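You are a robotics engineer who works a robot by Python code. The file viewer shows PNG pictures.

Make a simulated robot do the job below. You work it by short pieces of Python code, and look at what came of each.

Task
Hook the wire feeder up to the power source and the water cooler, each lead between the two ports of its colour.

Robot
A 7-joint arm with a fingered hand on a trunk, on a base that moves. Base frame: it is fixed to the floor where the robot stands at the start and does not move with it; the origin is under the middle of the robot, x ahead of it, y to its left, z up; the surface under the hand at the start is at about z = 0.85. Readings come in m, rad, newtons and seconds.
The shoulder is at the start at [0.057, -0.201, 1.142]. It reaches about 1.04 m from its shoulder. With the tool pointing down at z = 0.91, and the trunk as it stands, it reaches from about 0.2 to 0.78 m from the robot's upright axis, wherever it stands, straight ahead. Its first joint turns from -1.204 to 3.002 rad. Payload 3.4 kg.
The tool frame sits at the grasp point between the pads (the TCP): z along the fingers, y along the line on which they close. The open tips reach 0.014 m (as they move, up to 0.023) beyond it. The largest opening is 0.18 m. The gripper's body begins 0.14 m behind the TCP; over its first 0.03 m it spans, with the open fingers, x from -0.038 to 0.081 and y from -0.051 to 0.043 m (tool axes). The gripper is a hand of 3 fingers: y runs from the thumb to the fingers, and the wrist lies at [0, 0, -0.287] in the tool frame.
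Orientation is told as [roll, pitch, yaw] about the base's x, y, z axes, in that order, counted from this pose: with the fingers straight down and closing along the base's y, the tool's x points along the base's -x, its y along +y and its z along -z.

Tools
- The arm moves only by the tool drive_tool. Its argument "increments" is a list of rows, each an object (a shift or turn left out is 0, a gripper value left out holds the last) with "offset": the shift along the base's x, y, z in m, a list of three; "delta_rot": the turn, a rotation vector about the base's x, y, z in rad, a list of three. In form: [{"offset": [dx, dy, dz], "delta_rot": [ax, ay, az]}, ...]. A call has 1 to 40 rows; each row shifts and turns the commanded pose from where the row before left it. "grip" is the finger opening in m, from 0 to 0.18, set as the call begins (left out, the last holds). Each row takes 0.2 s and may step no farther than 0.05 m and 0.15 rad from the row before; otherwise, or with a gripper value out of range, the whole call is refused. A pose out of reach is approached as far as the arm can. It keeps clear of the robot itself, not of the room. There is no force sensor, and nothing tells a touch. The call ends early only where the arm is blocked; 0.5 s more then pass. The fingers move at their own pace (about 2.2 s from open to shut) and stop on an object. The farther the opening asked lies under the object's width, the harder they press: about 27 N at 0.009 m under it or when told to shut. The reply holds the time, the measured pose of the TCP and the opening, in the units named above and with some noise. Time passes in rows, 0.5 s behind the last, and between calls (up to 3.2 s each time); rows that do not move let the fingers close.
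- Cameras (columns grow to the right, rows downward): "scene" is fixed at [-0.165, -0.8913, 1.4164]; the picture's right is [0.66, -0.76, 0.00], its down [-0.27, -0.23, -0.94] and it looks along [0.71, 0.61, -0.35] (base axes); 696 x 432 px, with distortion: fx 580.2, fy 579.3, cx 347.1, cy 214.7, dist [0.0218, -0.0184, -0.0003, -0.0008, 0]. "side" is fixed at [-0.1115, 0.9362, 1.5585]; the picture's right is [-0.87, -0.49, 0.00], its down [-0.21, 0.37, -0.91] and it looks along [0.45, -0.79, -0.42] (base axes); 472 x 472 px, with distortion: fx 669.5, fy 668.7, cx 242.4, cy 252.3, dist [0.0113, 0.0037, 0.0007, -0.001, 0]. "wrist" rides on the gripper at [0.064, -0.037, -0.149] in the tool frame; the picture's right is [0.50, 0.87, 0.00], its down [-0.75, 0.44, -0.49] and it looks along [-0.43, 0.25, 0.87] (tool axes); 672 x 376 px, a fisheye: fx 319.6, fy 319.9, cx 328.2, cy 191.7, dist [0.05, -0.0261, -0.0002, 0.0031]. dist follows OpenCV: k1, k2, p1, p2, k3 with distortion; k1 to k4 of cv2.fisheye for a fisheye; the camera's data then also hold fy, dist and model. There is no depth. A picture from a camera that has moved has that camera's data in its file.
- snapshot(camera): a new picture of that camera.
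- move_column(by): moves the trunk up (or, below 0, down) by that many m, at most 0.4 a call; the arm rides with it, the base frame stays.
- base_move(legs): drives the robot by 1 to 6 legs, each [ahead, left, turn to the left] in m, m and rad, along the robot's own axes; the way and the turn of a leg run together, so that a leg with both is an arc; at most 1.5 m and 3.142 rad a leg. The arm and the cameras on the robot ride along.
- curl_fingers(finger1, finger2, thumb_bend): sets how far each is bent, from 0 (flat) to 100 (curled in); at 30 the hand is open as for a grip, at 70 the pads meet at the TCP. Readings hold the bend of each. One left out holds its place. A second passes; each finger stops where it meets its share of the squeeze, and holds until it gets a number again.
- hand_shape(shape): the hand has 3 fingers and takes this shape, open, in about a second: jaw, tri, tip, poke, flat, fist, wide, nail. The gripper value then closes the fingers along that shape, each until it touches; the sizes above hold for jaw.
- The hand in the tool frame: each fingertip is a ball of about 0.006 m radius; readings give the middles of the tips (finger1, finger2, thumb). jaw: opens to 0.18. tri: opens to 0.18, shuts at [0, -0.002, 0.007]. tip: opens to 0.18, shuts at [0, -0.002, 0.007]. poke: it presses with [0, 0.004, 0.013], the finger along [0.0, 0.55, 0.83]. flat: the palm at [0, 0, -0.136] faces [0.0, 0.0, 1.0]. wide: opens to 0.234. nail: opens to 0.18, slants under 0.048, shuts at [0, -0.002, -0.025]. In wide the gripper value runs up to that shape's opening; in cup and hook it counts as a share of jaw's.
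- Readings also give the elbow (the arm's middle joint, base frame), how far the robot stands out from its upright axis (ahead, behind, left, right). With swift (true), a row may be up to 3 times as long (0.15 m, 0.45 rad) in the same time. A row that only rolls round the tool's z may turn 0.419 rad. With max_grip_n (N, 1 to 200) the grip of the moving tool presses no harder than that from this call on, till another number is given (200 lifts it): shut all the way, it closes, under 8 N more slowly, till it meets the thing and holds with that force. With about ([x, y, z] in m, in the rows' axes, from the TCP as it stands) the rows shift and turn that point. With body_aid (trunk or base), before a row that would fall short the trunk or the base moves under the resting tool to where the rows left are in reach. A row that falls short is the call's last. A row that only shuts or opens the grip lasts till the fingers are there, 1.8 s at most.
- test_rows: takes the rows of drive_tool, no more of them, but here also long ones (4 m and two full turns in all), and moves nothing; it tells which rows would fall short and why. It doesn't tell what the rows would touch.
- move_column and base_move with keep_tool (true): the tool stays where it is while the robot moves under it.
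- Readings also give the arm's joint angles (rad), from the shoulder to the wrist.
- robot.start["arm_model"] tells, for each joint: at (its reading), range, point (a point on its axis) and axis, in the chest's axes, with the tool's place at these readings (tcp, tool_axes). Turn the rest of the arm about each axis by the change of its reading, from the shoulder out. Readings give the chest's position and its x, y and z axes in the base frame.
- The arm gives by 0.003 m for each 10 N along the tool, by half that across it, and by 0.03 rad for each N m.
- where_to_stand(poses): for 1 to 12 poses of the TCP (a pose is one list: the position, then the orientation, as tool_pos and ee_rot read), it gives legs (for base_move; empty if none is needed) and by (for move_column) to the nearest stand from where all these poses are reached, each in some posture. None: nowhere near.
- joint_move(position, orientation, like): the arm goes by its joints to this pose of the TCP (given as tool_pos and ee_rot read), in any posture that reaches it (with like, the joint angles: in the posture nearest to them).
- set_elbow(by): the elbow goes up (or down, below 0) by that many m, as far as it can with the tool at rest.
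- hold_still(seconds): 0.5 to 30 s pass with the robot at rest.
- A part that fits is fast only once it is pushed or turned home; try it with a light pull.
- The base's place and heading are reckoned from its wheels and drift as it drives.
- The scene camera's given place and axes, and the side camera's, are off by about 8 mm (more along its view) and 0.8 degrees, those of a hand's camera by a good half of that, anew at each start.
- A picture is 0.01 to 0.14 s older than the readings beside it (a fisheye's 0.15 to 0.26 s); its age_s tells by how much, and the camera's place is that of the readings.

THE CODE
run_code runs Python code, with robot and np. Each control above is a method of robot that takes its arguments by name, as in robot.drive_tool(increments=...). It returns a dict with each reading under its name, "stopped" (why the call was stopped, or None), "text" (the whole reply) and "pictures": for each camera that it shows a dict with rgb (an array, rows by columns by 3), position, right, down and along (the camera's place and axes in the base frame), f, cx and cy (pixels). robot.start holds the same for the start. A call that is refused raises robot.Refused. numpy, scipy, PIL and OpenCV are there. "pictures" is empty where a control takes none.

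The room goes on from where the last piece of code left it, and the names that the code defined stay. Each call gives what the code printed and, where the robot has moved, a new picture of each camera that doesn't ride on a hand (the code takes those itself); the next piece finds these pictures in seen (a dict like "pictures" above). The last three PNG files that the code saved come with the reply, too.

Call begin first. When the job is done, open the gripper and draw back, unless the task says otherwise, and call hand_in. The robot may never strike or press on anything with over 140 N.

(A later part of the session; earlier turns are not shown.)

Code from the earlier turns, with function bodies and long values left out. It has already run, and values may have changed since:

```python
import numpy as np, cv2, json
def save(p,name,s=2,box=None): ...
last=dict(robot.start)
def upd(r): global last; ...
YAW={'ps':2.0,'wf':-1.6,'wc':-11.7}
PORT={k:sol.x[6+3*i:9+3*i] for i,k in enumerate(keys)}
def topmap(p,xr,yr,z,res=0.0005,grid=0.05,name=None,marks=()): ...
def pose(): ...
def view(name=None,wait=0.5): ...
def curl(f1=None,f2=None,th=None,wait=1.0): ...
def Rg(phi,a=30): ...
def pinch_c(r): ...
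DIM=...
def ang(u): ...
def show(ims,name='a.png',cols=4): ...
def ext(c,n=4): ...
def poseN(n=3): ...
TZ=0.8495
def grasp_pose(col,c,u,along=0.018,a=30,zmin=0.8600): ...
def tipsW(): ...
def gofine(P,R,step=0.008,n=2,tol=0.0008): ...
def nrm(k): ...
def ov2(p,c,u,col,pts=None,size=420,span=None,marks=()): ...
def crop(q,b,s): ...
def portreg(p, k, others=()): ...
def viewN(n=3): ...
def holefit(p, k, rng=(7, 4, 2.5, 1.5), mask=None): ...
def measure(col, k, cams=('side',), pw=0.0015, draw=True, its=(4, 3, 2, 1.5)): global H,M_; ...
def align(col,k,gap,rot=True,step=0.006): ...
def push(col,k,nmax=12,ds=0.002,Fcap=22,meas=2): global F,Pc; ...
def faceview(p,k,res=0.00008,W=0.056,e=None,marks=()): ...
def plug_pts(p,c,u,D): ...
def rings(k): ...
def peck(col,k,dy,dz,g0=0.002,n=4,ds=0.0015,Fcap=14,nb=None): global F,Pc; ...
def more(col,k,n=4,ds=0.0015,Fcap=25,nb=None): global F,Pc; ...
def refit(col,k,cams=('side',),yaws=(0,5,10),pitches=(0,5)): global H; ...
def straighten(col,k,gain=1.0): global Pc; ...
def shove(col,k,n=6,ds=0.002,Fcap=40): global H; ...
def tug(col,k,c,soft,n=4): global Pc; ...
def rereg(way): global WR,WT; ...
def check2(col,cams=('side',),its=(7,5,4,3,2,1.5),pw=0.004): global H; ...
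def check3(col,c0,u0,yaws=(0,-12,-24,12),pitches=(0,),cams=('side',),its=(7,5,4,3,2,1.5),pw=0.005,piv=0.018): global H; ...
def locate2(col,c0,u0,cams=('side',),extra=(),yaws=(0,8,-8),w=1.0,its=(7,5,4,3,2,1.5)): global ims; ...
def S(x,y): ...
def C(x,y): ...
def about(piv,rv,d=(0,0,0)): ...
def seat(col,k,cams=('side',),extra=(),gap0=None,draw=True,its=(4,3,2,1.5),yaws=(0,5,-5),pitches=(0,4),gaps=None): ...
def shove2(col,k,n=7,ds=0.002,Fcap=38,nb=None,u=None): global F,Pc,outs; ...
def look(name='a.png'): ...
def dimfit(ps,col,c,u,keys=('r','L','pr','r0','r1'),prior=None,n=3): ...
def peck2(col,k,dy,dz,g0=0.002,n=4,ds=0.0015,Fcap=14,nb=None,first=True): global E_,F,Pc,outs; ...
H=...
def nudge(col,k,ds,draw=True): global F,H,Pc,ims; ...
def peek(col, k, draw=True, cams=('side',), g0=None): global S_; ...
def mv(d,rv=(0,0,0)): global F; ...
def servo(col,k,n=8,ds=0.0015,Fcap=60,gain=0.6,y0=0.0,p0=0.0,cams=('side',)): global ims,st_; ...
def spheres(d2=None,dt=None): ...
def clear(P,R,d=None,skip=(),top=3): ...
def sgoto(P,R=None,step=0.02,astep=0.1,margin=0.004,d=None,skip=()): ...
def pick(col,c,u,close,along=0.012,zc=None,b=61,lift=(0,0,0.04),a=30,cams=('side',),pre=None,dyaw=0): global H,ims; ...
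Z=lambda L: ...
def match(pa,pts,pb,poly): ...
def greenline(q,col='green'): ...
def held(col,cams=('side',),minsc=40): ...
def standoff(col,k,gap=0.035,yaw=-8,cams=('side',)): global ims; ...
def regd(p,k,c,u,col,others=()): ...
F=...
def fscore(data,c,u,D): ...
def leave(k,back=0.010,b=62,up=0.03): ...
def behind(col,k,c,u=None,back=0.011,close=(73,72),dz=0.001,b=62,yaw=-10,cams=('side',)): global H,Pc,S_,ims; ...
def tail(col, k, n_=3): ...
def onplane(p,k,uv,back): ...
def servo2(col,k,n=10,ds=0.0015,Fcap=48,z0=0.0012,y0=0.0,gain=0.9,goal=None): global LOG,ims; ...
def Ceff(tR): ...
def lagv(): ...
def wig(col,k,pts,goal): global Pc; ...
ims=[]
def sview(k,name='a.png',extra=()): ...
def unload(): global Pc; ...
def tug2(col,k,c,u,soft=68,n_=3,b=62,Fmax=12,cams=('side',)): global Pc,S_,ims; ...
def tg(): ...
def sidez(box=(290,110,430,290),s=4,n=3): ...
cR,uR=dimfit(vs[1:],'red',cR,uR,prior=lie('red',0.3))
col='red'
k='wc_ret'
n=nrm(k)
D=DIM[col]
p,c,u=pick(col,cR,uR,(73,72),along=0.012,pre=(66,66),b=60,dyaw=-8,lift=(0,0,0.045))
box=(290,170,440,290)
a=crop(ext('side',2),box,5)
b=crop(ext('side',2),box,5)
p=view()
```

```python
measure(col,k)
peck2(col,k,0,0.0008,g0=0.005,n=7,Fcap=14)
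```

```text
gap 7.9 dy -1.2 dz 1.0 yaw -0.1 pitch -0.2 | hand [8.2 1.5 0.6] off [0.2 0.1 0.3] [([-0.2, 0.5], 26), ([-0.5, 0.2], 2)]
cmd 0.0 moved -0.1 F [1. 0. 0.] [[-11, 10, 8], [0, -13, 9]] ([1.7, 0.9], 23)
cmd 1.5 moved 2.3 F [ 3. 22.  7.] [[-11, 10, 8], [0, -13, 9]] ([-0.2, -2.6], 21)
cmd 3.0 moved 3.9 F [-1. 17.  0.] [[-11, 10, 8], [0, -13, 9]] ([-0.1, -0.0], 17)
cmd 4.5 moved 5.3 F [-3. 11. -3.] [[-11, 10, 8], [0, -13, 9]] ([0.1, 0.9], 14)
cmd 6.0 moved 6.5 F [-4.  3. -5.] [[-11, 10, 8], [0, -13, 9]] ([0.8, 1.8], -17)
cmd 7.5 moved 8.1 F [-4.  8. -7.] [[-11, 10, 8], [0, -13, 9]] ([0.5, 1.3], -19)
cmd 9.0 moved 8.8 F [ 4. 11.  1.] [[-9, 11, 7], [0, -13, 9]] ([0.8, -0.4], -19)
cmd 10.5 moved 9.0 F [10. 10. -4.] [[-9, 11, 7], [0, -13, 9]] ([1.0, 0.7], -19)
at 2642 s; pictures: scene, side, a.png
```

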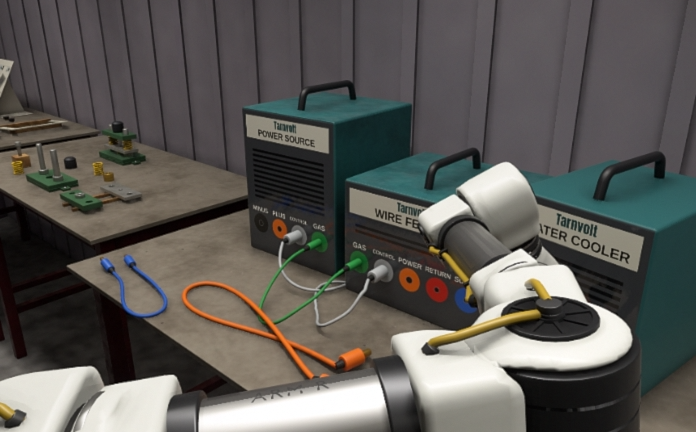

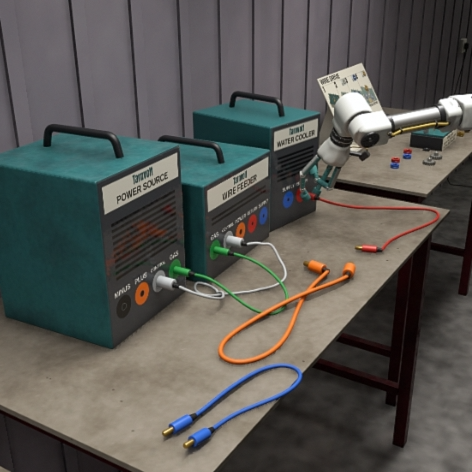

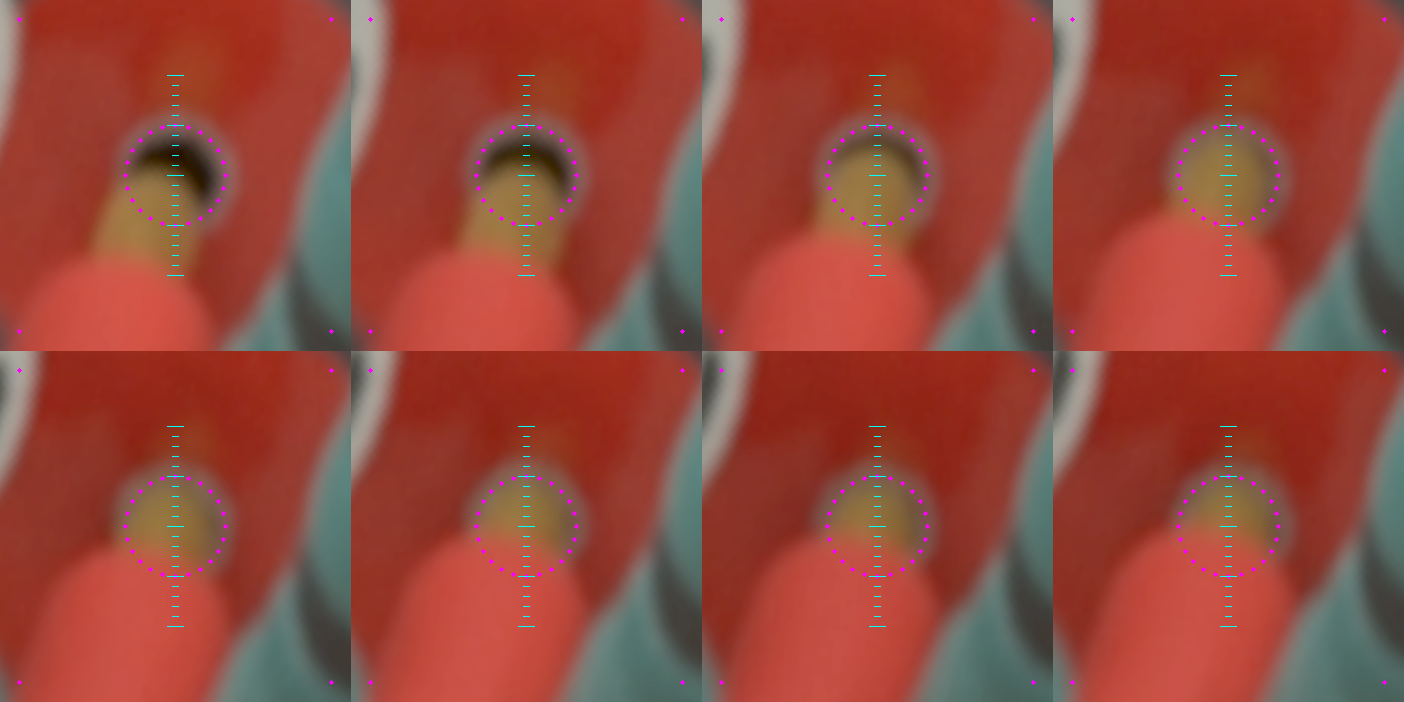

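```python
ims=[]; measure(col,k); print((lagv()*1e3).round(1)); show(ims,'b.png',2)
S_=(M_['c'],M_['u']); a,b,p=tail(col,k)
for i in range(3):
    mv(n*0.0015); a,b,p=tail(col,k)
    if F@n>17: break
measure(col,k); show(ims,'b.png',4)
```

```text
gap -4.0 dy -1.2 dz 3.1 yaw -2.3 pitch 1.8 | hand [8.2 2.6 1.9] off [-0.1  0.7 -0.1] [([1.0, 0.5], -19), ([-0.3, 0.2], 0)]
[ 1.8  1.3 -1.3]
tail raw [36.7  1.   1.8] reg [36.7  0.4  2.2] ([0.9, 0.4], -19)
d [ 1.9 -0.8 -0.7] F [ 8. 13. -2.] [[-9, 11, 7], [0, -13, 9]] tail raw [34.8  0.6  1.2] reg [34.8  0.2  1.8] ([0.9, -0.1], -19)
d [ 2.2 -0.8  0.6] F [ 3. 16. -6.] [[-9, 11, 7], [0, -13, 9]] tail raw [32.4  0.3  1.7] reg [32.4  0.3  0.7] ([-0.8, 0.9], -19)
d [ 1.9 -0.1 -0.4] F [ 1. 15. -4.] [[-9, 11, 7], [0, -13, 9]] tail raw [30.6  0.6  1.3] reg [30.6 -0.2  1.3] ([0.8, 0.9], -26)
gap -9.8 dy -1.0 dz 2.7 yaw -1.3 pitch 2.3 | hand [8.5 2.4 2.1] off [0.1 0.6 0.1] [([0.7, 0.7], -23), ([-0.3, 0.2], 0)]
at 2648 s; pictures: scene, side, b.png
```

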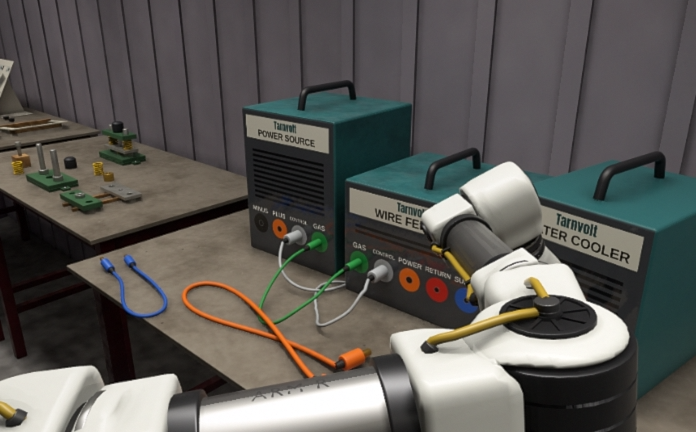

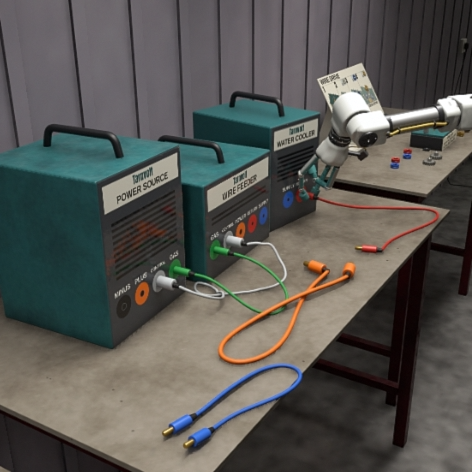

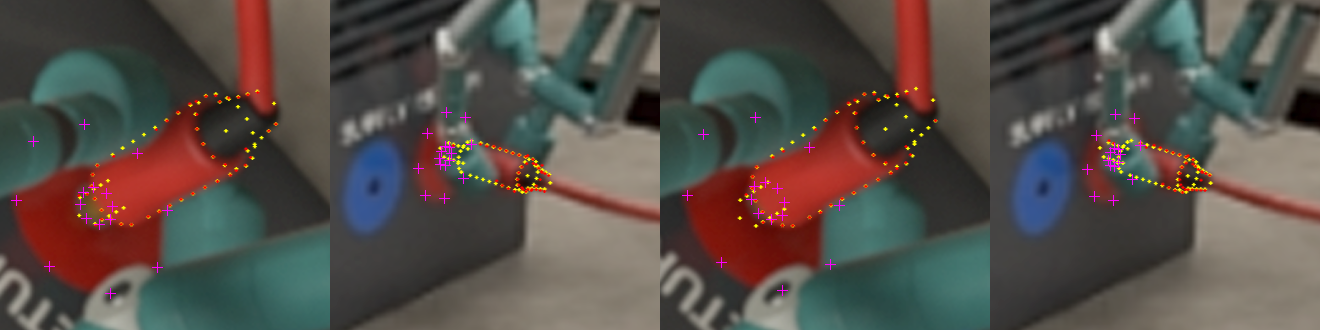

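```python
for i in range(4):
    mv(n*0.0015); a,b,p=tail(col,k)
    if F@n>17: break
ims=[]; measure(col,k); show(ims,'b.png',4); print(clear(*pose()))
```

```text
d [ 0.7  0.8 -1.4] F [7. 7. 3.] [[-9, 10, 5], [0, -13, 9]] tail raw [30.3  1.3  1.1] reg [30.3 -0.1  1.9] ([2.1, 0.8], -27)
d [ 1.4 -1.5 -0.4] F [ 8. 15.  4.] [[-8, 11, 7], [0, -13, 9]] tail raw [28.9  0.4 -0.4] reg [28.9  0.5  0.4] ([0.5, -0.9], -26)
d [1.1 0.1 1.3] F [ 9. 13. -1.] [[-8, 11, 7], [0, -13, 9]] tail raw [27.9  0.7  0.9] reg [27.9  0.4  0.3] ([-0.1, 1.0], -28)
d [ 0.8 -0.7 -0.2] F [14. 16.  1.] [[-7, 10, 6], [0, -13, 9]] tail raw [27.4 -0.6  0.6] reg [27.4 -0.2  0.5] ([-0.5, -0.3], -26)
gap -10.7 dy -1.4 dz 2.5 yaw -1.8 pitch 2.7 | hand [11.2  2.9  0.6] off [ 0.1 -0.2  0.1] [([-0.4, -0.2], -26), ([-0.3, 0.2], 0)]
[(0.0022, 'f2k', 'wc'), (0.0054, 'f2u', 'wc'), (0.0057, 'f2c', 'wc')]
at 2655 s; pictures: scene, side, b.png
```

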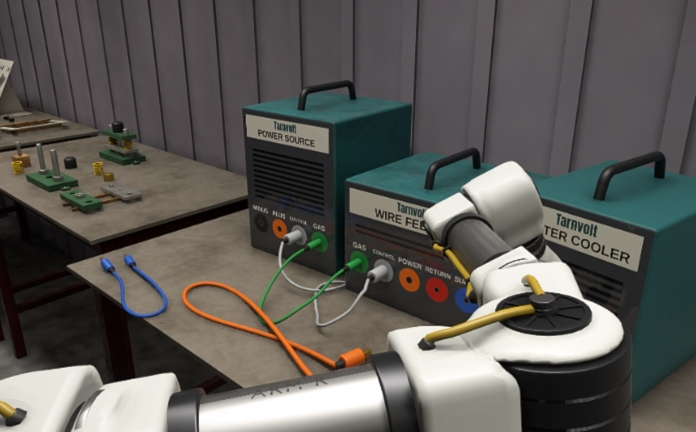

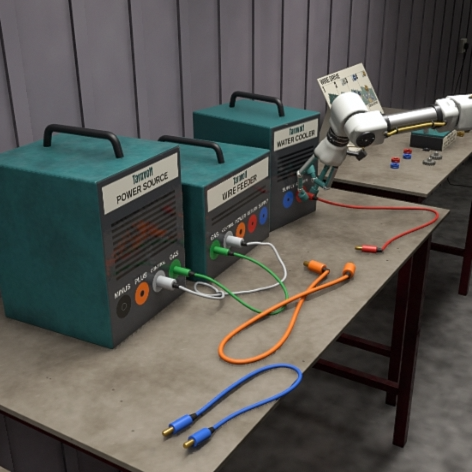

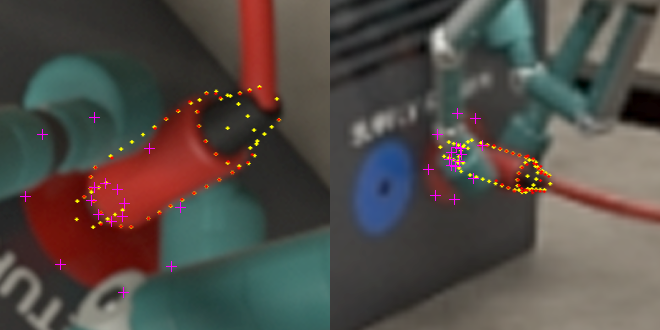

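```python
leave(k,back=0.02); c,u,g=seat(col,k,gap0=0.007); save(ext('side',3),'b.png',8,(280,170,380,230))
```

```text
leave [(0.0087, 'f2k', 'wc'), (0.012, 'f2c', 'wc'), (0.0146, 'f2m', 'wc')]
wc_ret body to face 8.1 mm, yaw -0.3 pitch 2.3 score 81 [(80, np.float64(8.0)), (80, np.float64(8.0)), (80, np.float64(8.1)), (75, np.float64(8.2)), (81, np.float64(8.1)), (40, np.float64(-172.0))] [([-0.2, 0.2], 12), ([-0.3, 0.2], 0)]
at 2663 s; pictures: scene, side, a.png, b.png
```

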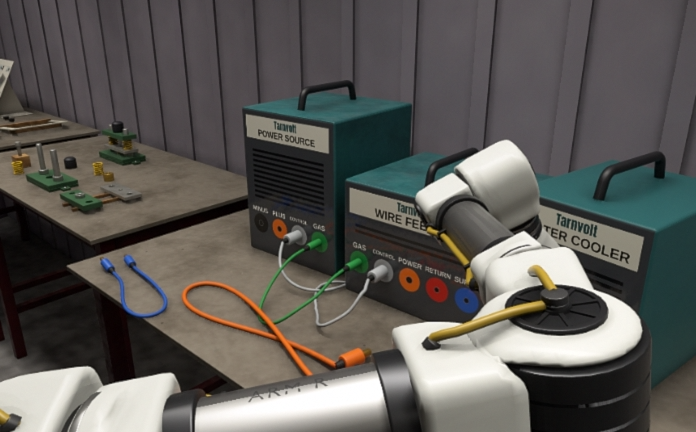

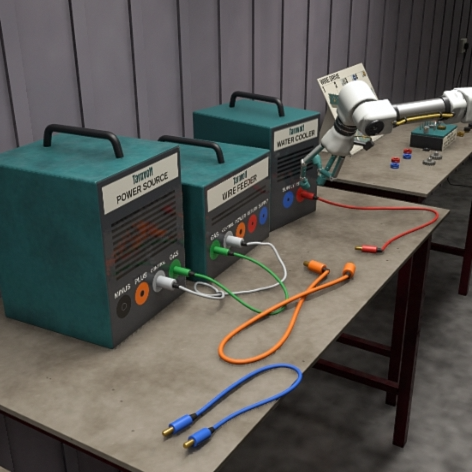

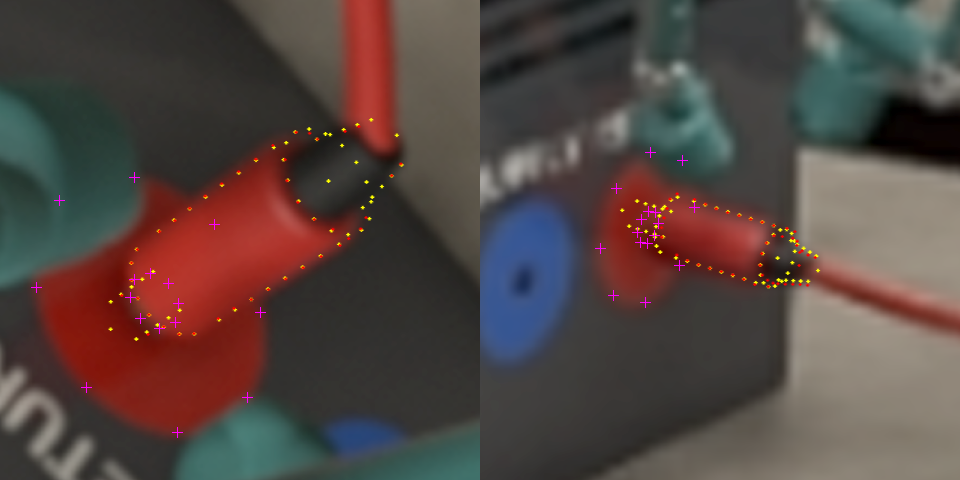

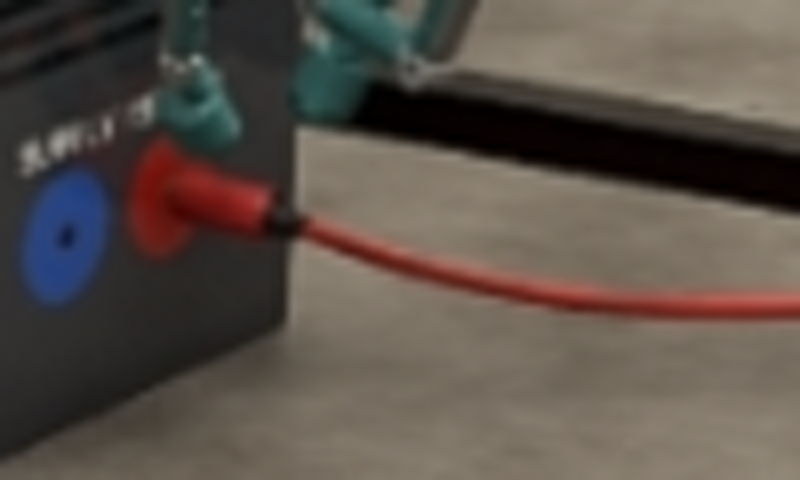

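```python
behind(col,k,c,u); show(ims,'b.png',2)
a,b,p=tail(col,k); b0=b.copy()
g,yw,pt=servo2(col,k,n=8,Fcap=42,goal=0.0480); show(ims+[cv2.resize(sview(k),(440,330))],'a.png',3)
```

```text
behind [(0.0227, 'f2k', 'wc'), (0.0253, 'f2c', 'wc'), (0.0295, 'f2m', 'wc')] [(0.0237, 'f2k', 'wc'), (0.0263, 'f2c', 'wc'), (0.0279, 'f2m', 'wc')]
gap -7.9 dy -0.7 dz 3.6 yaw 0.7 pitch 2.2 | hand [-11.6  -5.8  11.6] off [0.4 0.3 0.6] [([-0.3, 1.0], 15), ([-0.6, 0.3], 2)]
[[0.0, 8.0, 3.0], [0.0, -2.0, 6.0]] [100.0, 71.0, 72.0] [[-16.5, 11.5, -0.6], [-14.3, 1.6, -0.1]]
tail raw [66.5 -5.1  1. ] reg [66.5 -5.2  2.1] ([1.0, -1.0], 11)
tail raw [66.5 -5.1  0.9] reg [66.5 -5.2  1.8] ([0.8, -0.7], 11)
d [-0.3  0.4  1.5] F [13. 14. -1.] [[9, -1, -2], [0, -3, 6]] tail raw [68.7 -2.7  3.6] reg [68.7 -2.8  2.7] ([-0.5, 0.9], 11)
d [ 0.4 -2.1 -1.5] F [19. 31. -3.] [[11, -1, -2], [1, 0, 5]] tail raw [69.2 -2.7  1.2] reg [69.2 -2.   1. ] ([-0.9, -0.5], 11)
d [ 1.   0.7 -1. ] F [20. 35.  1.] [[11, 0, -4], [0, -1, 4]] tail raw [69.2 -1.5  1.9] reg [69.2 -1.1  1.9] ([-0.4, -0.5], 11)
d [1.6 0.7 1.3] F [19. 36. -8.] [[11, 0, -4], [0, -1, 4]] tail raw [67.8 -0.4  3.3] reg [67.8 -0.3  1.2] ([-1.8, 2.0], 11)
d [-2.4  0.5 -0.8] F [43. 33.  1.] [[12, -1, -2], [0, -2, 6]] tail raw [69.9 -1.   1.2] reg [69.9 -1.   2. ] ([0.7, -0.7], 11)
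d [1.  0.7 0.2] F [40. 34. -2.] [[11, -2, -2], [0, -2, 5]] tail raw [69.  -1.2  1.8] reg [69.  -1.1  0.6] ([-1.0, 1.1], 11)
d [-0.2  0.9 -0.4] F [55. 37.  3.] [[11, 0, -2], [0, -2, 6]] tail raw [68.9 -0.3  1.4] reg [68.9 -0.7  1.8] ([0.7, 0.1], 10)
short 8.5 yaw 0.7 pitch 1.7 sc 51 [9.6, 8.5, 8.4]
at 2688 s; pictures: scene, side, b.png, a.png
```

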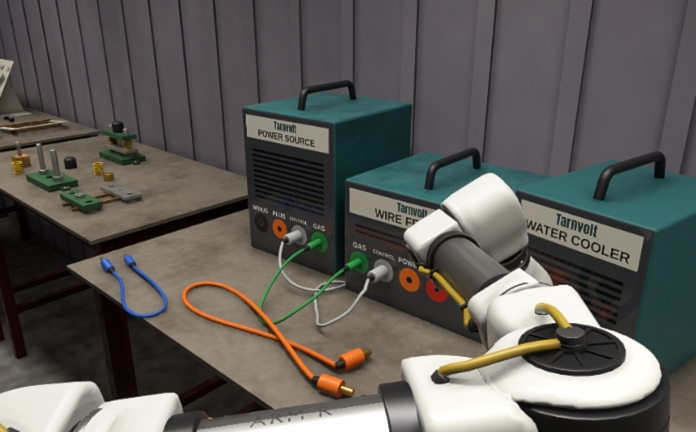

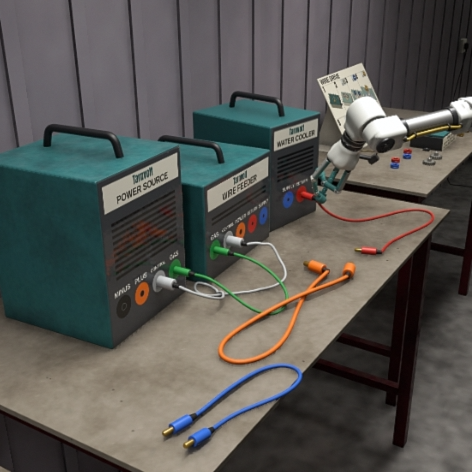

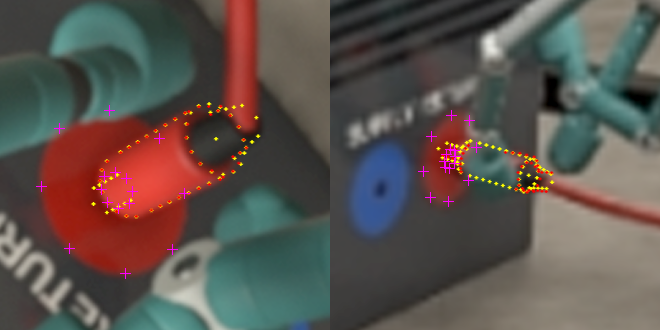

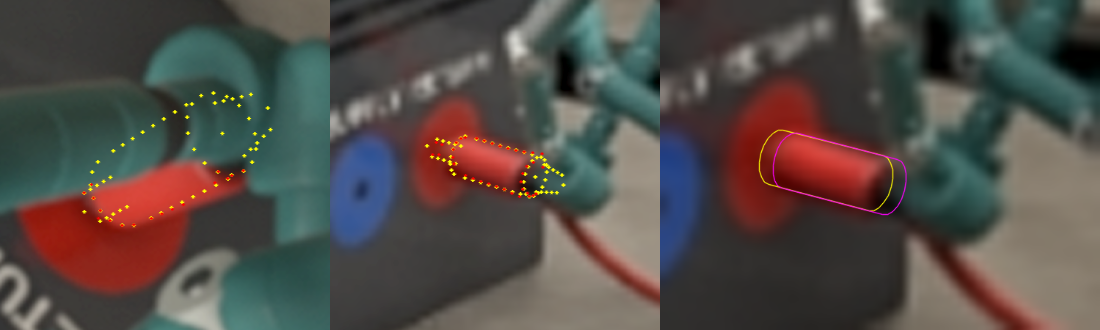

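```python
print((lagv()*1e3).round(1),last['joint angles'],last['elbow'],last['trunk travel left (down, up)'])
p=view(); save(p,'b.png',1.5)
unload(); print((lagv()*1e3).round(1))
leave(k,back=0.003); c,u,g=seat(col,k,gaps=(0.002,0.007),yaws=(0,4,-4),pitches=(0,))
```

```text
[ 9.2  5.  -1.6] [1.873, 0.881, -1.813, 1.761, 1.145, -1.319, -0.738] [0.1244, -0.8052, 1.1854] [-0.253, 0.289]
[1.  0.5 0.2]
leave [(0.0308, 'f2k', 'wc'), (0.0333, 'f2c', 'wc'), (0.0376, 'f2m', 'wc')]
wc_ret body to face 8.5 mm, yaw -2.3 pitch 0.4 score 79 [(78, np.float64(8.5)), (76, np.float64(9.1)), (79, np.float64(8.5)), (78, np.float64(9.6)), (74, np.float64(9.4)), (79, np.float64(9.7))] [([1.3, 1.2], 12), ([-0.3, 0.2], 0)]
at 2699 s; pictures: scene, side, b.png, a.png
```

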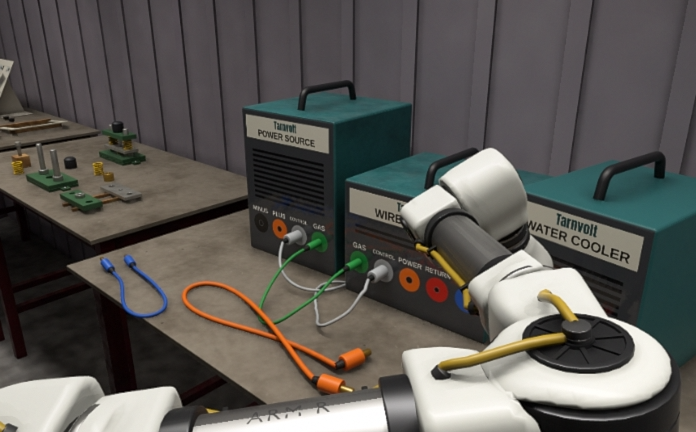

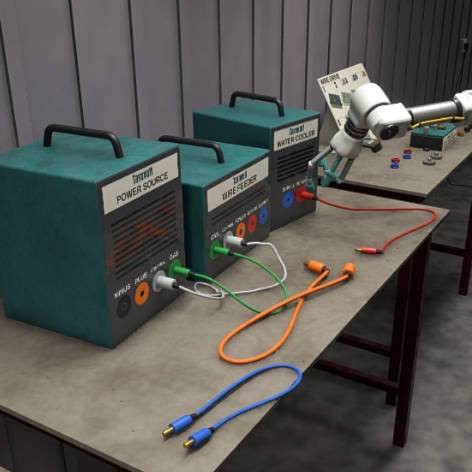

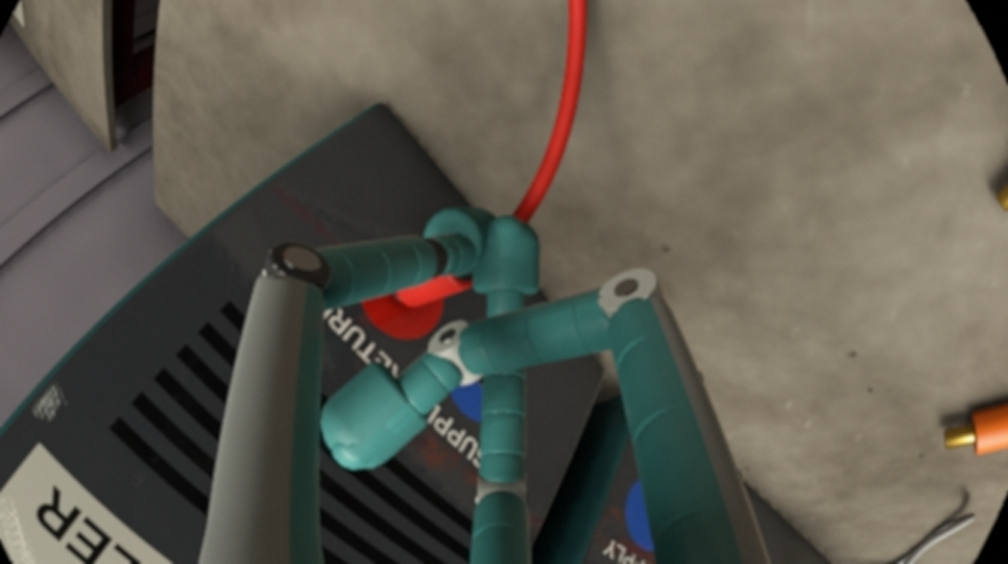

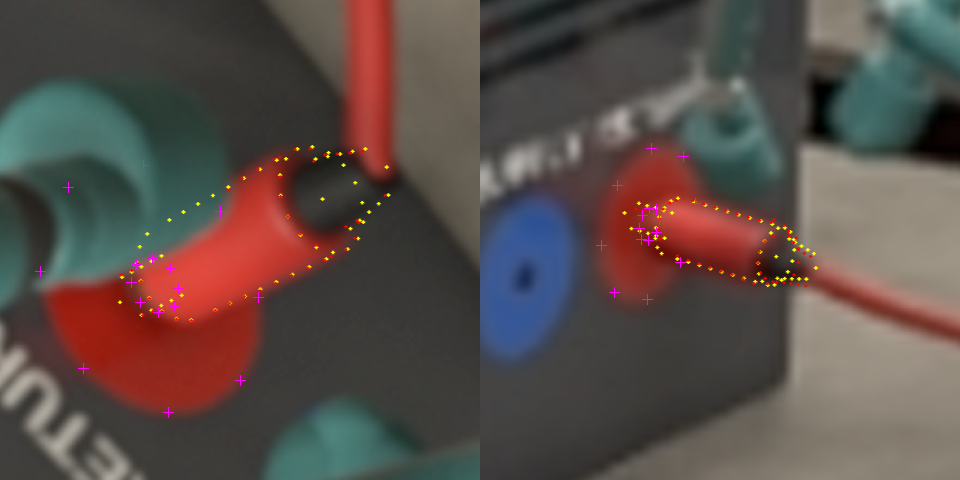

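```python
c=PORT[k]-n*(D['L']+0.008); c[2]-=0.0005
R_=Rg(YAW['wc']-10,30); G=c-n*0.007+[0,0,0.001]; P_=G-R_@pinch_c(0.003)
sgoto(P_+[0,0,0.028],R_,step=0.008); sgoto(P_+[0,0,0.012],R_,step=0.008); gofine(P_,R_,step=0.005,n=2)
S_=(c,n.copy()); a,b,p=tail(col,k); lf=np.cross([0,0,1.],n)
def tp3():
    T=tipsW()[1:]-PORT[k]; nn=nrm(k); lf=np.cross([0,0,1.],nn); return (np.c_[-T@nn,T@lf,T[:,2]]*1e3).round(1).tolist()
print(tp3()); curl(None,67,67,wait=0.5); print(tp3()); p1=view()
curl(None,71,71); print(tp3(),tg(),last['bend']); p2=view(); Pc=poseN(4)[0]
show([crop(q,(220,90,420,260),2.5) for q in (p,p1,p2)],'a.png',3)
```

```text
tail raw [45.7 -2.4  2.3] reg [45.7 -1.5  1.8] ([-1.3, -0.5], 15)
[[41.9, 18.2, 2.1], [49.4, -23.1, 2.5]]
[[49.2, 8.9, 0.8], [52.9, -12.1, 0.8]]
[[50.4, 12.2, -2.9], [53.5, -4.9, -1.2]] (np.float64(17.5), [[-8, 11, 9], [0, -5, 7]]) [100.0, 67.0, 70.0]
at 2708 s; pictures: scene, side, a.png
```

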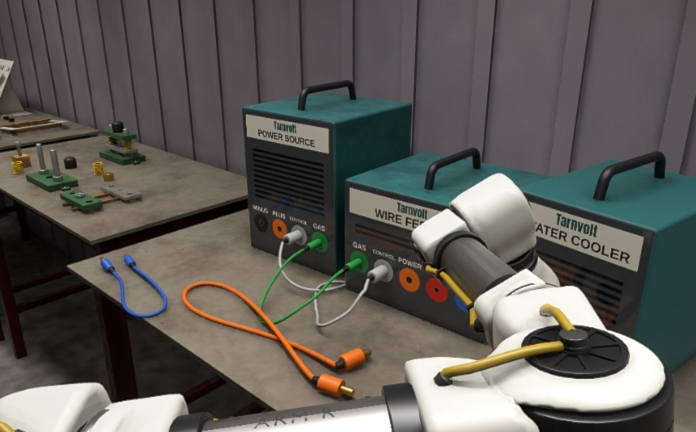

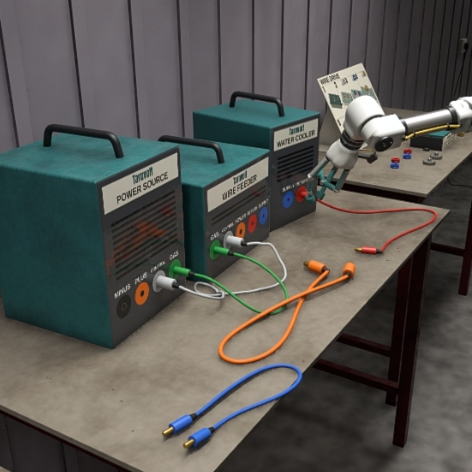

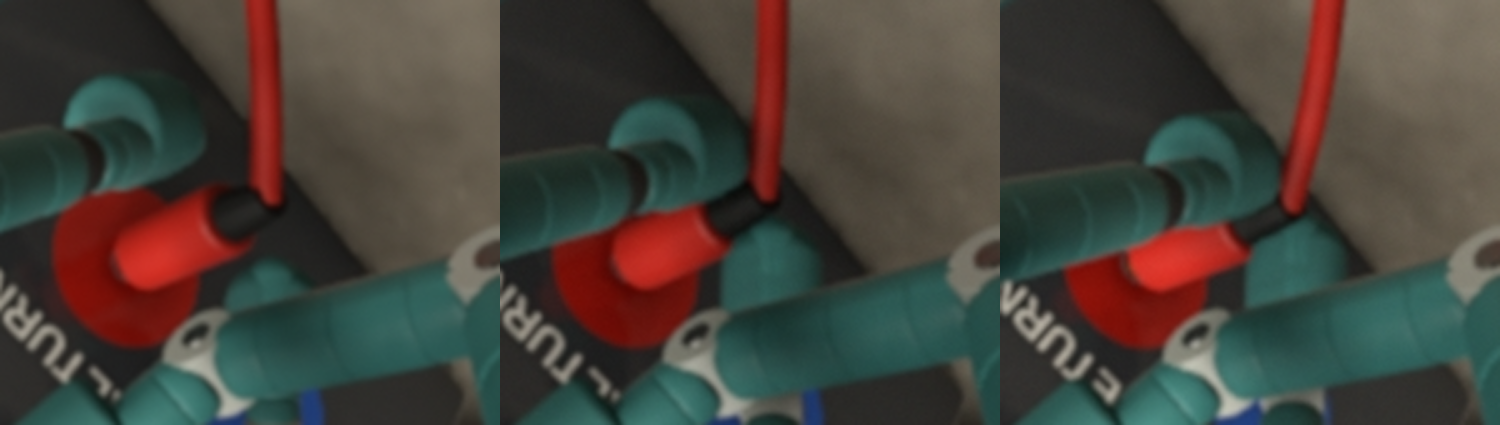

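```python
g,yw,pt=servo2(col,k,n=9,Fcap=40,goal=0.0465); print(tp3(),(lagv()*1e3).round(1)); show(ims+[cv2.resize(sview(k),(440,330))],'a.png',3)
```

```text
tail raw [51.9  3.6 -2.1] reg [51.9  2.3 -2. ] ([1.4, 1.3], -9)
d [ 0.3 -1.2  1.6] F [ 1. -7.  6.] [[-9, 13, 10], [0, -3, 5]] tail raw [52.   4.4 -0.4] reg [52.   3.8 -1.4] ([-0.3, 1.6], -12)
d [-0.5 -1.1  2.5] F [  3. -19.   7.] [[-8, 14, 10], [0, -2, 6]] tail raw [52.5  3.9  1.5] reg [52.5  3.2  0.7] ([0.1, 1.5], 8)
d [ 0.7 -3.3 -0.7] F [  0. -17.  10.] [[-7, 15, 10], [0, -1, 6]] tail raw [52.2  1.3  0.5] reg [52.2  1.4  1.6] ([0.7, -1.1], -10)
d [-0.2 -1.   0.5] F [  2. -18.   7.] [[-8, 14, 8], [0, -1, 6]] tail raw [52.3  0.3  1.8] reg [52.3  0.1  2.7] ([0.8, -0.7], -8)
d [ 0.5  0.5 -0.6] F [  0. -22.   4.] [[-7, 16, 8], [0, -1, 6]] tail raw [52.4  1.6  0.7] reg [52.4  0.7  0.5] ([0.7, 1.1], -7)
d [-0.5 -2.1 -0.1] F [ 12. -14.   9.] [[-6, 16, 9], [0, 0, 5]] tail raw [52.6  1.   2. ] reg [52.6  0.1  1.8] ([0.6, 1.2], -7)
d [ 1.5 -2.  -1.7] F [  9. -10.   8.] [[-6, 17, 9], [0, 2, 6]] tail raw [50.7  0.2 -0.5] reg [50.7  0.3 -0. ] ([0.3, -0.6], -7)
d [1.7 0.1 0.9] F [  7. -15.   8.] [[-5, 18, 9], [0, 2, 6]] tail raw [49.7  1.1  0.2] reg [49.7  1.   0.2] ([0.0, 0.1], -7)
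d [-0.  -1.3  1.7] F [ 14. -14.   7.] [[-5, 18, 9], [0, 2, 5]] tail raw [50.   0.2  2.1] reg [50. -0.  1.] ([-0.6, 1.4], -7)
short 8.7 yaw 0.4 pitch 0.4 sc 46 [8.7, 8.5, 7.7]
[[49.2, 8.1, -0.5], [50.8, -7.7, 4.7]] [ 2.2 -2.2  0.7]
at 2723 s; pictures: scene, side, a.png
```

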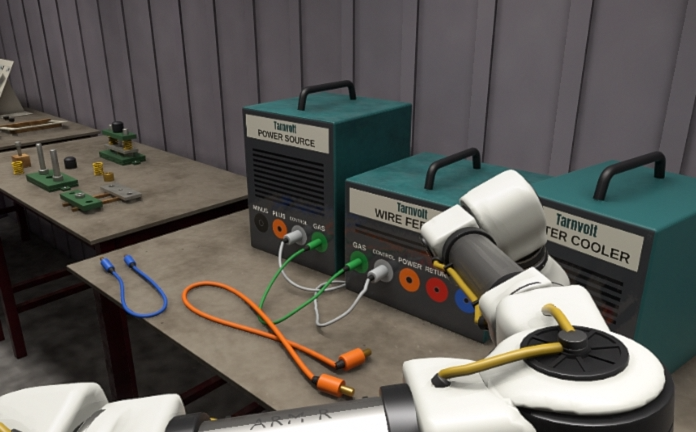

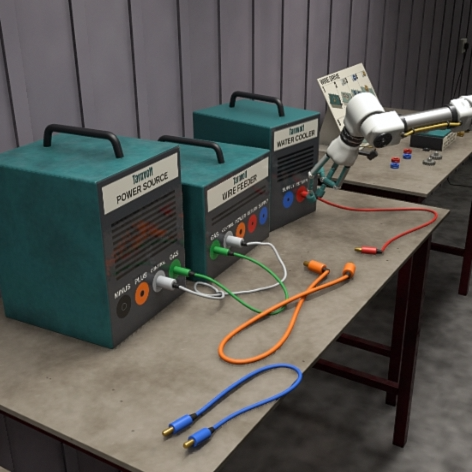

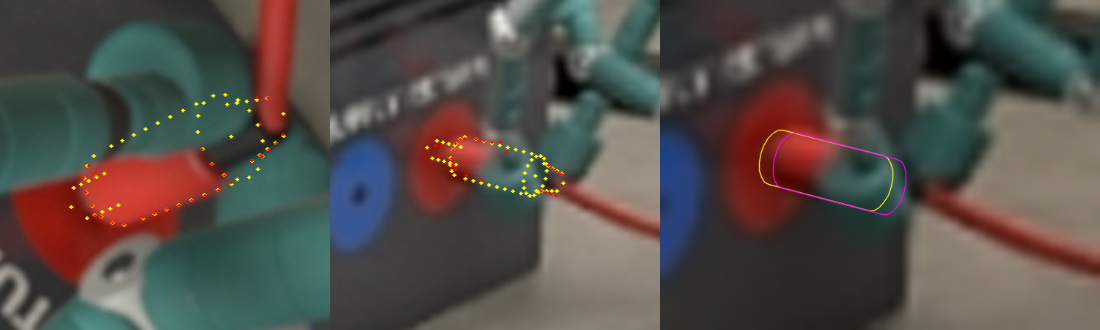

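```python
print(last['bend'])
g,yw,pt=servo2(col,k,n=7,Fcap=42,goal=0.043,y0=0.0007,gain=0.6); print(tp3(),(lagv()*1e3).round(1),last['bend']); show(ims+[cv2.resize(sview(k),(440,330))],'a.png',3)
```

```text
[100.0, 66.0, 73.0]
tail raw [50.   0.2  2.1] reg [50.  -0.3  0.8] ([-0.5, 1.7], -8)
d [ 1.2 -1.3  0.7] F [16. -4.  5.] [[-4, 19, 9], [0, 2, 4]] tail raw [48.9 -0.7  2.6] reg [48.9 -0.1  0.5] ([-2.0, 1.5], -8)
d [ 0.5  1.1 -0.2] F [ 22. -10.   9.] [[-5, 19, 9], [0, 2, 4]] tail raw [48.7  0.9  2.6] reg [48.7  1.5  2. ] ([-1.0, -0.1], -9)
d [-1.2 -0.2 -0.4] F [ 37. -14.  13.] [[-5, 19, 9], [0, 3, 4]] tail raw [50.2  1.1  2.1] reg [50.2  0.   2.9] ([1.6, 0.4], -9)
d [1.5 0.2 0.4] F [ 27. -12.   5.] [[-5, 19, 9], [0, 3, 4]] tail raw [48.7  1.6  2.6] reg [48.7  1.1  0.7] ([-0.9, 2.3], -7)
d [ 1.9 -0.4 -0.6] F [ 25. -14.   8.] [[-4, 20, 9], [0, 3, 4]] tail raw [47.   2.2  1.5] reg [47.   1.8  0.4] ([-0.3, 1.4], -8)
d [ 4.2  1.2 -0.6] F [  9. -30.  10.] [[3, 14, 7], [0, -9, 8]] tail raw [43.  -4.4  1. ] reg [43.  -3.8 -0.6] ([-1.7, 0.9], -9)
d [-0.1  1.   0.5] F [ 9.  1. 10.] [[3, 17, 6], [0, -3, 6]] tail raw [43.2 -3.4  1.6] reg [43.2 -3.4  0.8] ([-0.5, 0.8], -9)
short 7.8 yaw -0.3 pitch -0.2 sc 52 [10.8, 7.8, 5.3]
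[[47.3, 5.7, -1.6], [39.2, -12.4, 4.7]] [0.8 0.1 2. ] [100.0, 70.0, 72.0]
at 2735 s; pictures: scene, side, a.png
```

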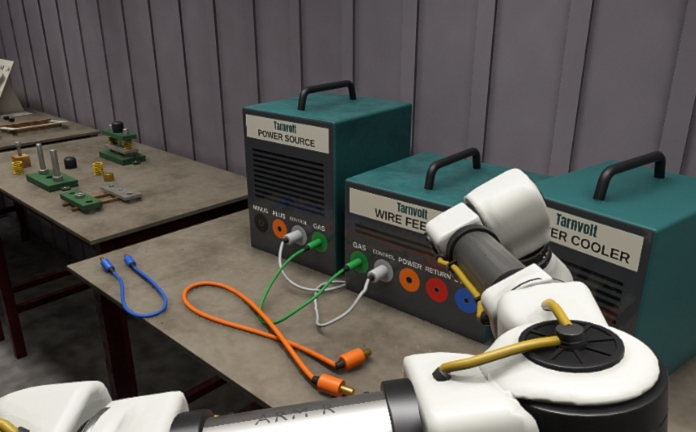

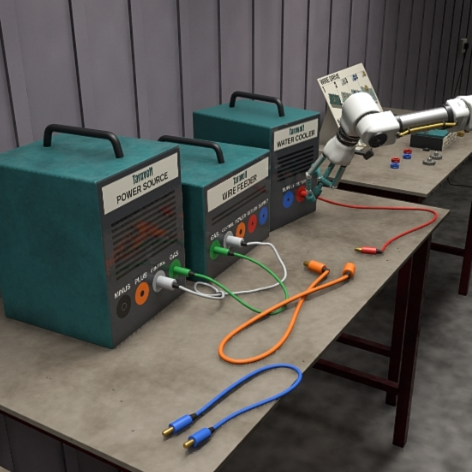

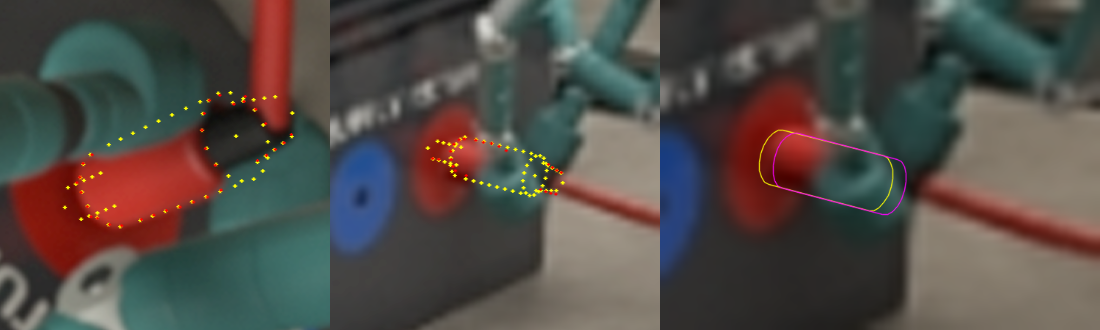

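```python
unload(); curl(None,66,66,wait=0.5); curl(None,62,62,wait=0.5); print(tp3())
def regrip(back,dz=0.001,dy=0.0,yaw=-10,close=(73,71),a=30):
    global Pc,S_
    n=nrm(k); lf=np.cross([0,0,1.],n); R_=Rg(YAW[k[:2]]+yaw,a); G=PORT[k]-n*back+lf*dy+[0,0,dz]; P_=G-R_@pinch_c(0.003)
    gofine(P_,R_,step=0.004,n=2); p=view(); print('open',tp3())
    curl(None,66,66,wait=0.5); print('near',tp3()); p1=view(wait=0)
    curl(None,*close); upd(robot.hold_still(seconds=0.5)); print('shut',tp3(),tg(),last['bend']); p2=view(wait=0); Pc=poseN(4)[0]
    show([crop(q,(220,90,420,260),2.5) for q in (p,p1,p2)],'b.png',3)
regrip(0.055,dy=0.001)
```

```text
[[28.0, 10.8, 8.3], [32.8, -31.6, 8.5]]
open [[44.5, 21.1, 4.0], [50.8, -21.7, 3.5]]
near [[49.4, 15.0, 1.4], [53.3, -13.3, 0.7]]
shut [[54.6, 10.9, 0.4], [56.1, -5.6, -0.7]] (np.float64(16.6), [[-8, 9, 6], [0, -6, 7]]) [100.0, 68.0, 70.0]
at 2747 s; pictures: scene, side, b.png
```

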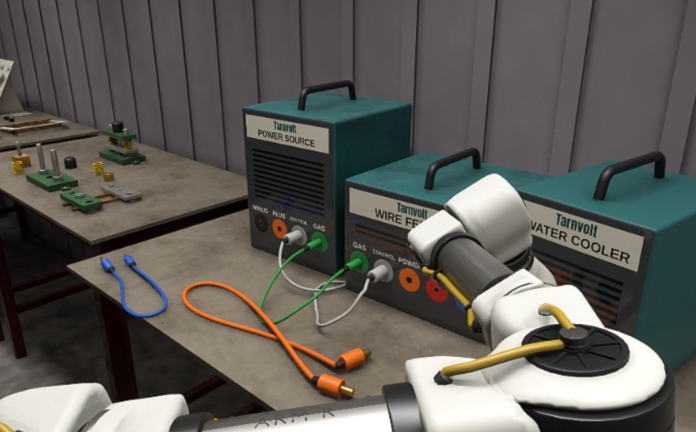

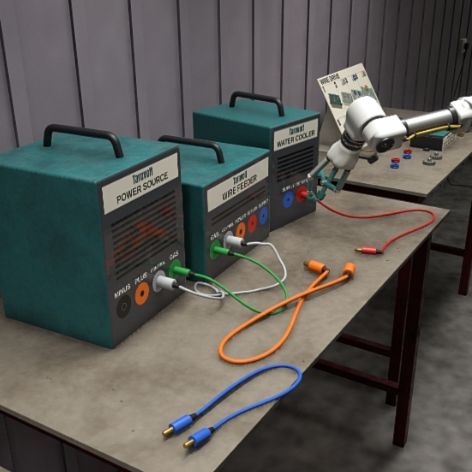

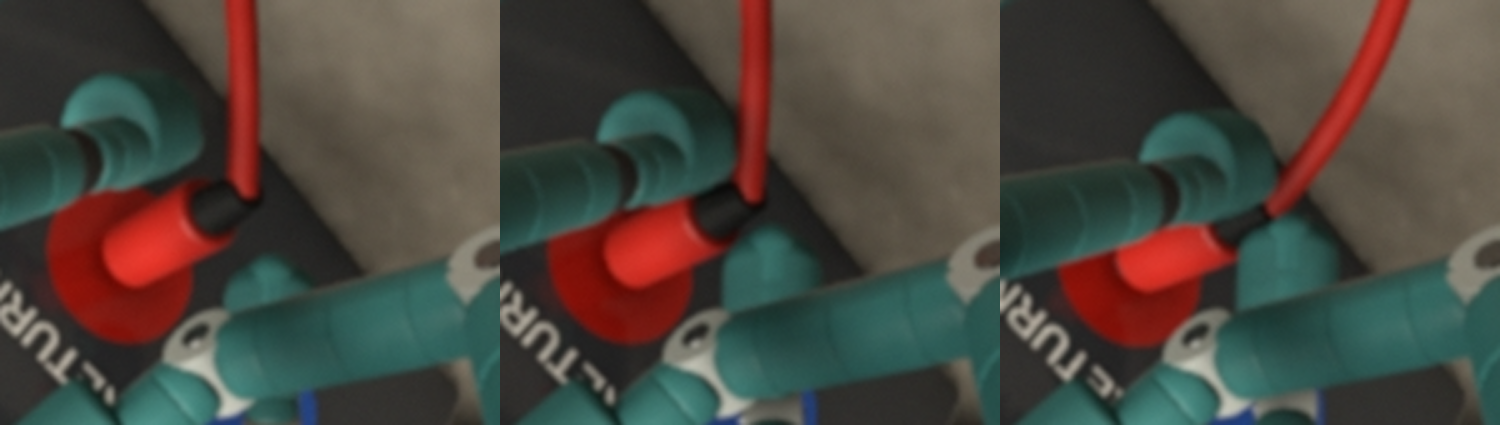

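```python
g,yw,pt=servo2(col,k,n=10,Fcap=48,goal=0.0485,y0=0.0003,z0=0.0012,gain=0.7); print(tp3(),(lagv()*1e3).round(1),last['bend']); show(ims+[cv2.resize(sview(k),(440,330))],'a.png',3)
```

```text
tail raw [55.4  2.6 -0.1] reg [55.4  2.6 -0.3] ([-0.1, 0.2], 9)
d [-1.4 -1.6  0.4] F [10. -0.  5.] [[-8, 10, 5], [0, -6, 7]] tail raw [56.5  1.3  0.3] reg [56.5  0.1  0.2] ([1.0, 1.4], -11)
d [ 0.4 -0.3  0.4] F [18.  1.  8.] [[-8, 10, 6], [0, -6, 7]] tail raw [55.8  1.4  0.6] reg [55.8  2.1  1.2] ([-0.2, -1.4], 9)
d [ 2.9  0.3 -0.7] F [  2. -11.   8.] [[-8, 10, 6], [0, -4, 7]] tail raw [53.4  3.  -0.4] reg [53.4  2.3 -0.1] ([0.9, 0.5], -12)
d [-0.8 -0.8  1.3] F [  8. -15.   8.] [[-8, 11, 7], [0, -4, 7]] tail raw [54.3  2.2  0.4] reg [54.3  2.3  0.4] ([-0.1, -0.1], 8)
d [-0.1 -1.1  1.5] F [  8. -16.   4.] [[-7, 12, 6], [0, -3, 7]] tail raw [54.7  1.4  1.7] reg [54.7  0.8  1.4] ([0.3, 1.0], -9)
d [ 0.4 -1.1 -1.2] F [ 15. -12.   9.] [[-7, 12, 6], [0, -4, 6]] tail raw [54.3  0.8  1.3] reg [54.3  0.5  1.7] ([0.6, -0.1], -12)
d [ 1.6 -0.1  0.2] F [ 13. -13.   7.] [[-7, 12, 6], [0, -2, 6]] tail raw [53.1  1.6  1.2] reg [53.1  1.8 -0.3] ([-1.3, 1.2], 7)
d [-0.3  0.6  2.3] F [ 15. -23.   3.] [[-7, 12, 6], [0, -2, 6]] tail raw [53.5  2.   3.5] reg [53.5  0.8  1.3] ([-0.5, 3.4], 7)
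d [ 0.4 -0.9 -1.7] F [ 23. -22.  11.] [[-6, 14, 7], [0, -2, 6]] tail raw [53.4  1.9  0.3] reg [53.4  1.4  0.1] ([0.3, 0.8], 7)
d [ 4.2 -1.3  2.9] F [  4. -21.   1.] [[0, 11, 4], [0, -7, 9]] tail raw [51.2 -2.9  0.8] reg [51.2 -2.9  2.4] ([1.2, -1.4], 8)
short 8.3 yaw -0.1 pitch 2.5 sc 42 [8.3, 7.9, 7.4]
[[53.9, 5.9, -0.3], [48.8, -11.0, 1.7]] [ 1.2 -1.8  1.9] [100.0, 70.0, 71.0]
at 2764 s; pictures: scene, side, a.png
```

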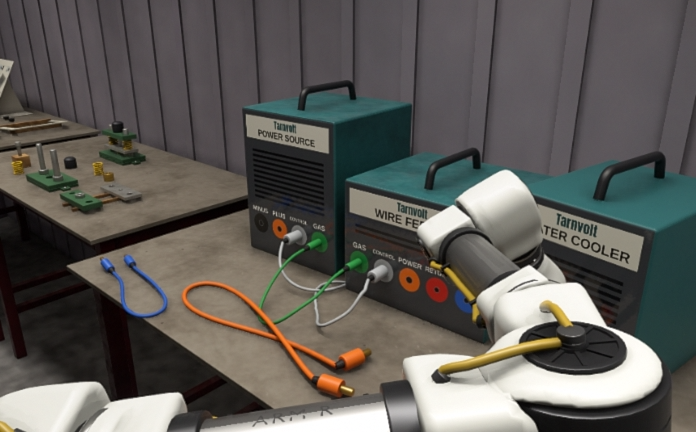

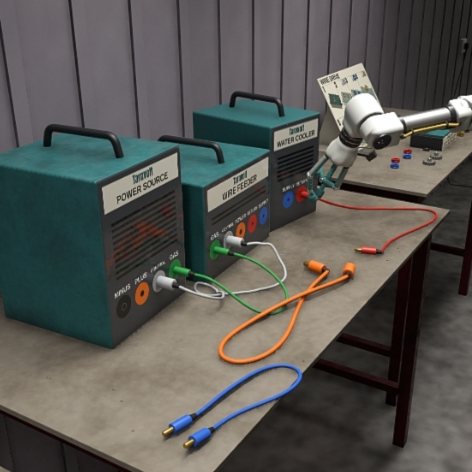

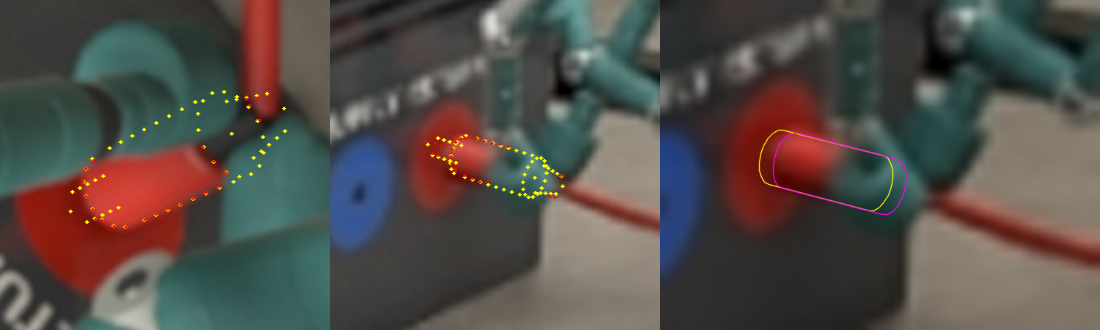

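```python
unload(); leave(k,back=0.003); c,u,g=seat(col,k,gaps=(0.007,),yaws=(0,4,-4),pitches=(0,))
vs=[]
for P,R in (((0.53,-0.63,0.99),Rg(-10,35)),((0.52,-0.68,0.97),Rg(20,35)),((0.52,-0.58,0.97),Rg(-40,35))):
    sgoto(P,R,step=0.015); vs.append(viewN(3))
tm=[topmap(q,z=TZ,xr=(0.56,0.68),yr=(-0.80,-0.50),res=0.0003,grid=0.02,marks=[PORT['wc_sup'],PORT['wc_ret']]) for q in vs]
show(tm,'b.png',1)
for q in vs: print([(kk,)+tuple(np.round(x,1) for x in holefit(q,kk,rng=(9,5,3,2))) for kk in ('wc_sup','wf_sup','wf_ret')])
```

```text
leave [(0.0176, 'f2k', 'wc'), (0.0203, 'f2c', 'wc'), (0.0243, 'f2m', 'wc')]
wc_ret body to face 8.0 mm, yaw -0.9 pitch 2.0 score 79 [(79, np.float64(8.0)), (79, np.float64(8.0)), (79, np.float64(8.1))] [([1.0, 2.4], 12), ([-0.3, 0.2], 0)]
goto err [-0.0028  0.0017  0.003 ] 0.003 None
[('wc_sup', array([0.1, 2.4]), np.int64(43)), ('wf_sup', array([0.7, 2.2]), np.int64(47)), ('wf_ret', array([0.4, 2.2]), np.int64(40))]
[('wc_sup', array([ 0.2, -0.1]), np.int64(45)), ('wf_sup', array([0.6, 0.3]), np.int64(32)), ('wf_ret', array([-0.1,  0.1]), np.int64(7))]
Traceback (most recent call last):
  File "code323", line 7, in <module>
    for q in vs: print([(kk,)+tuple(np.round(x,1) for x in holefit(q,kk,rng=(9,5,3,2))) for kk in ('wc_sup','wf_sup','wf_ret')])
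                              ~~~~~^^^^^^^^^^^^^^^^^^^^^^^^^^^^^^^^^^^^^^^^^^^^^^^^^^^^
  File "code323", line 7, in <genexpr>
    for q in vs: print([(kk,)+tuple(np.round(x,1) for x in holefit(q,kk,rng=(9,5,3,2))) for kk in ('wc_sup','wf_sup','wf_ret')])
                                    ~~~~~~~~^^^^^
TypeError: unsupported operand type(s) for *: 'NoneType' and 'float'
at 2780 s; pictures: scene, side, a.png, b.png
```

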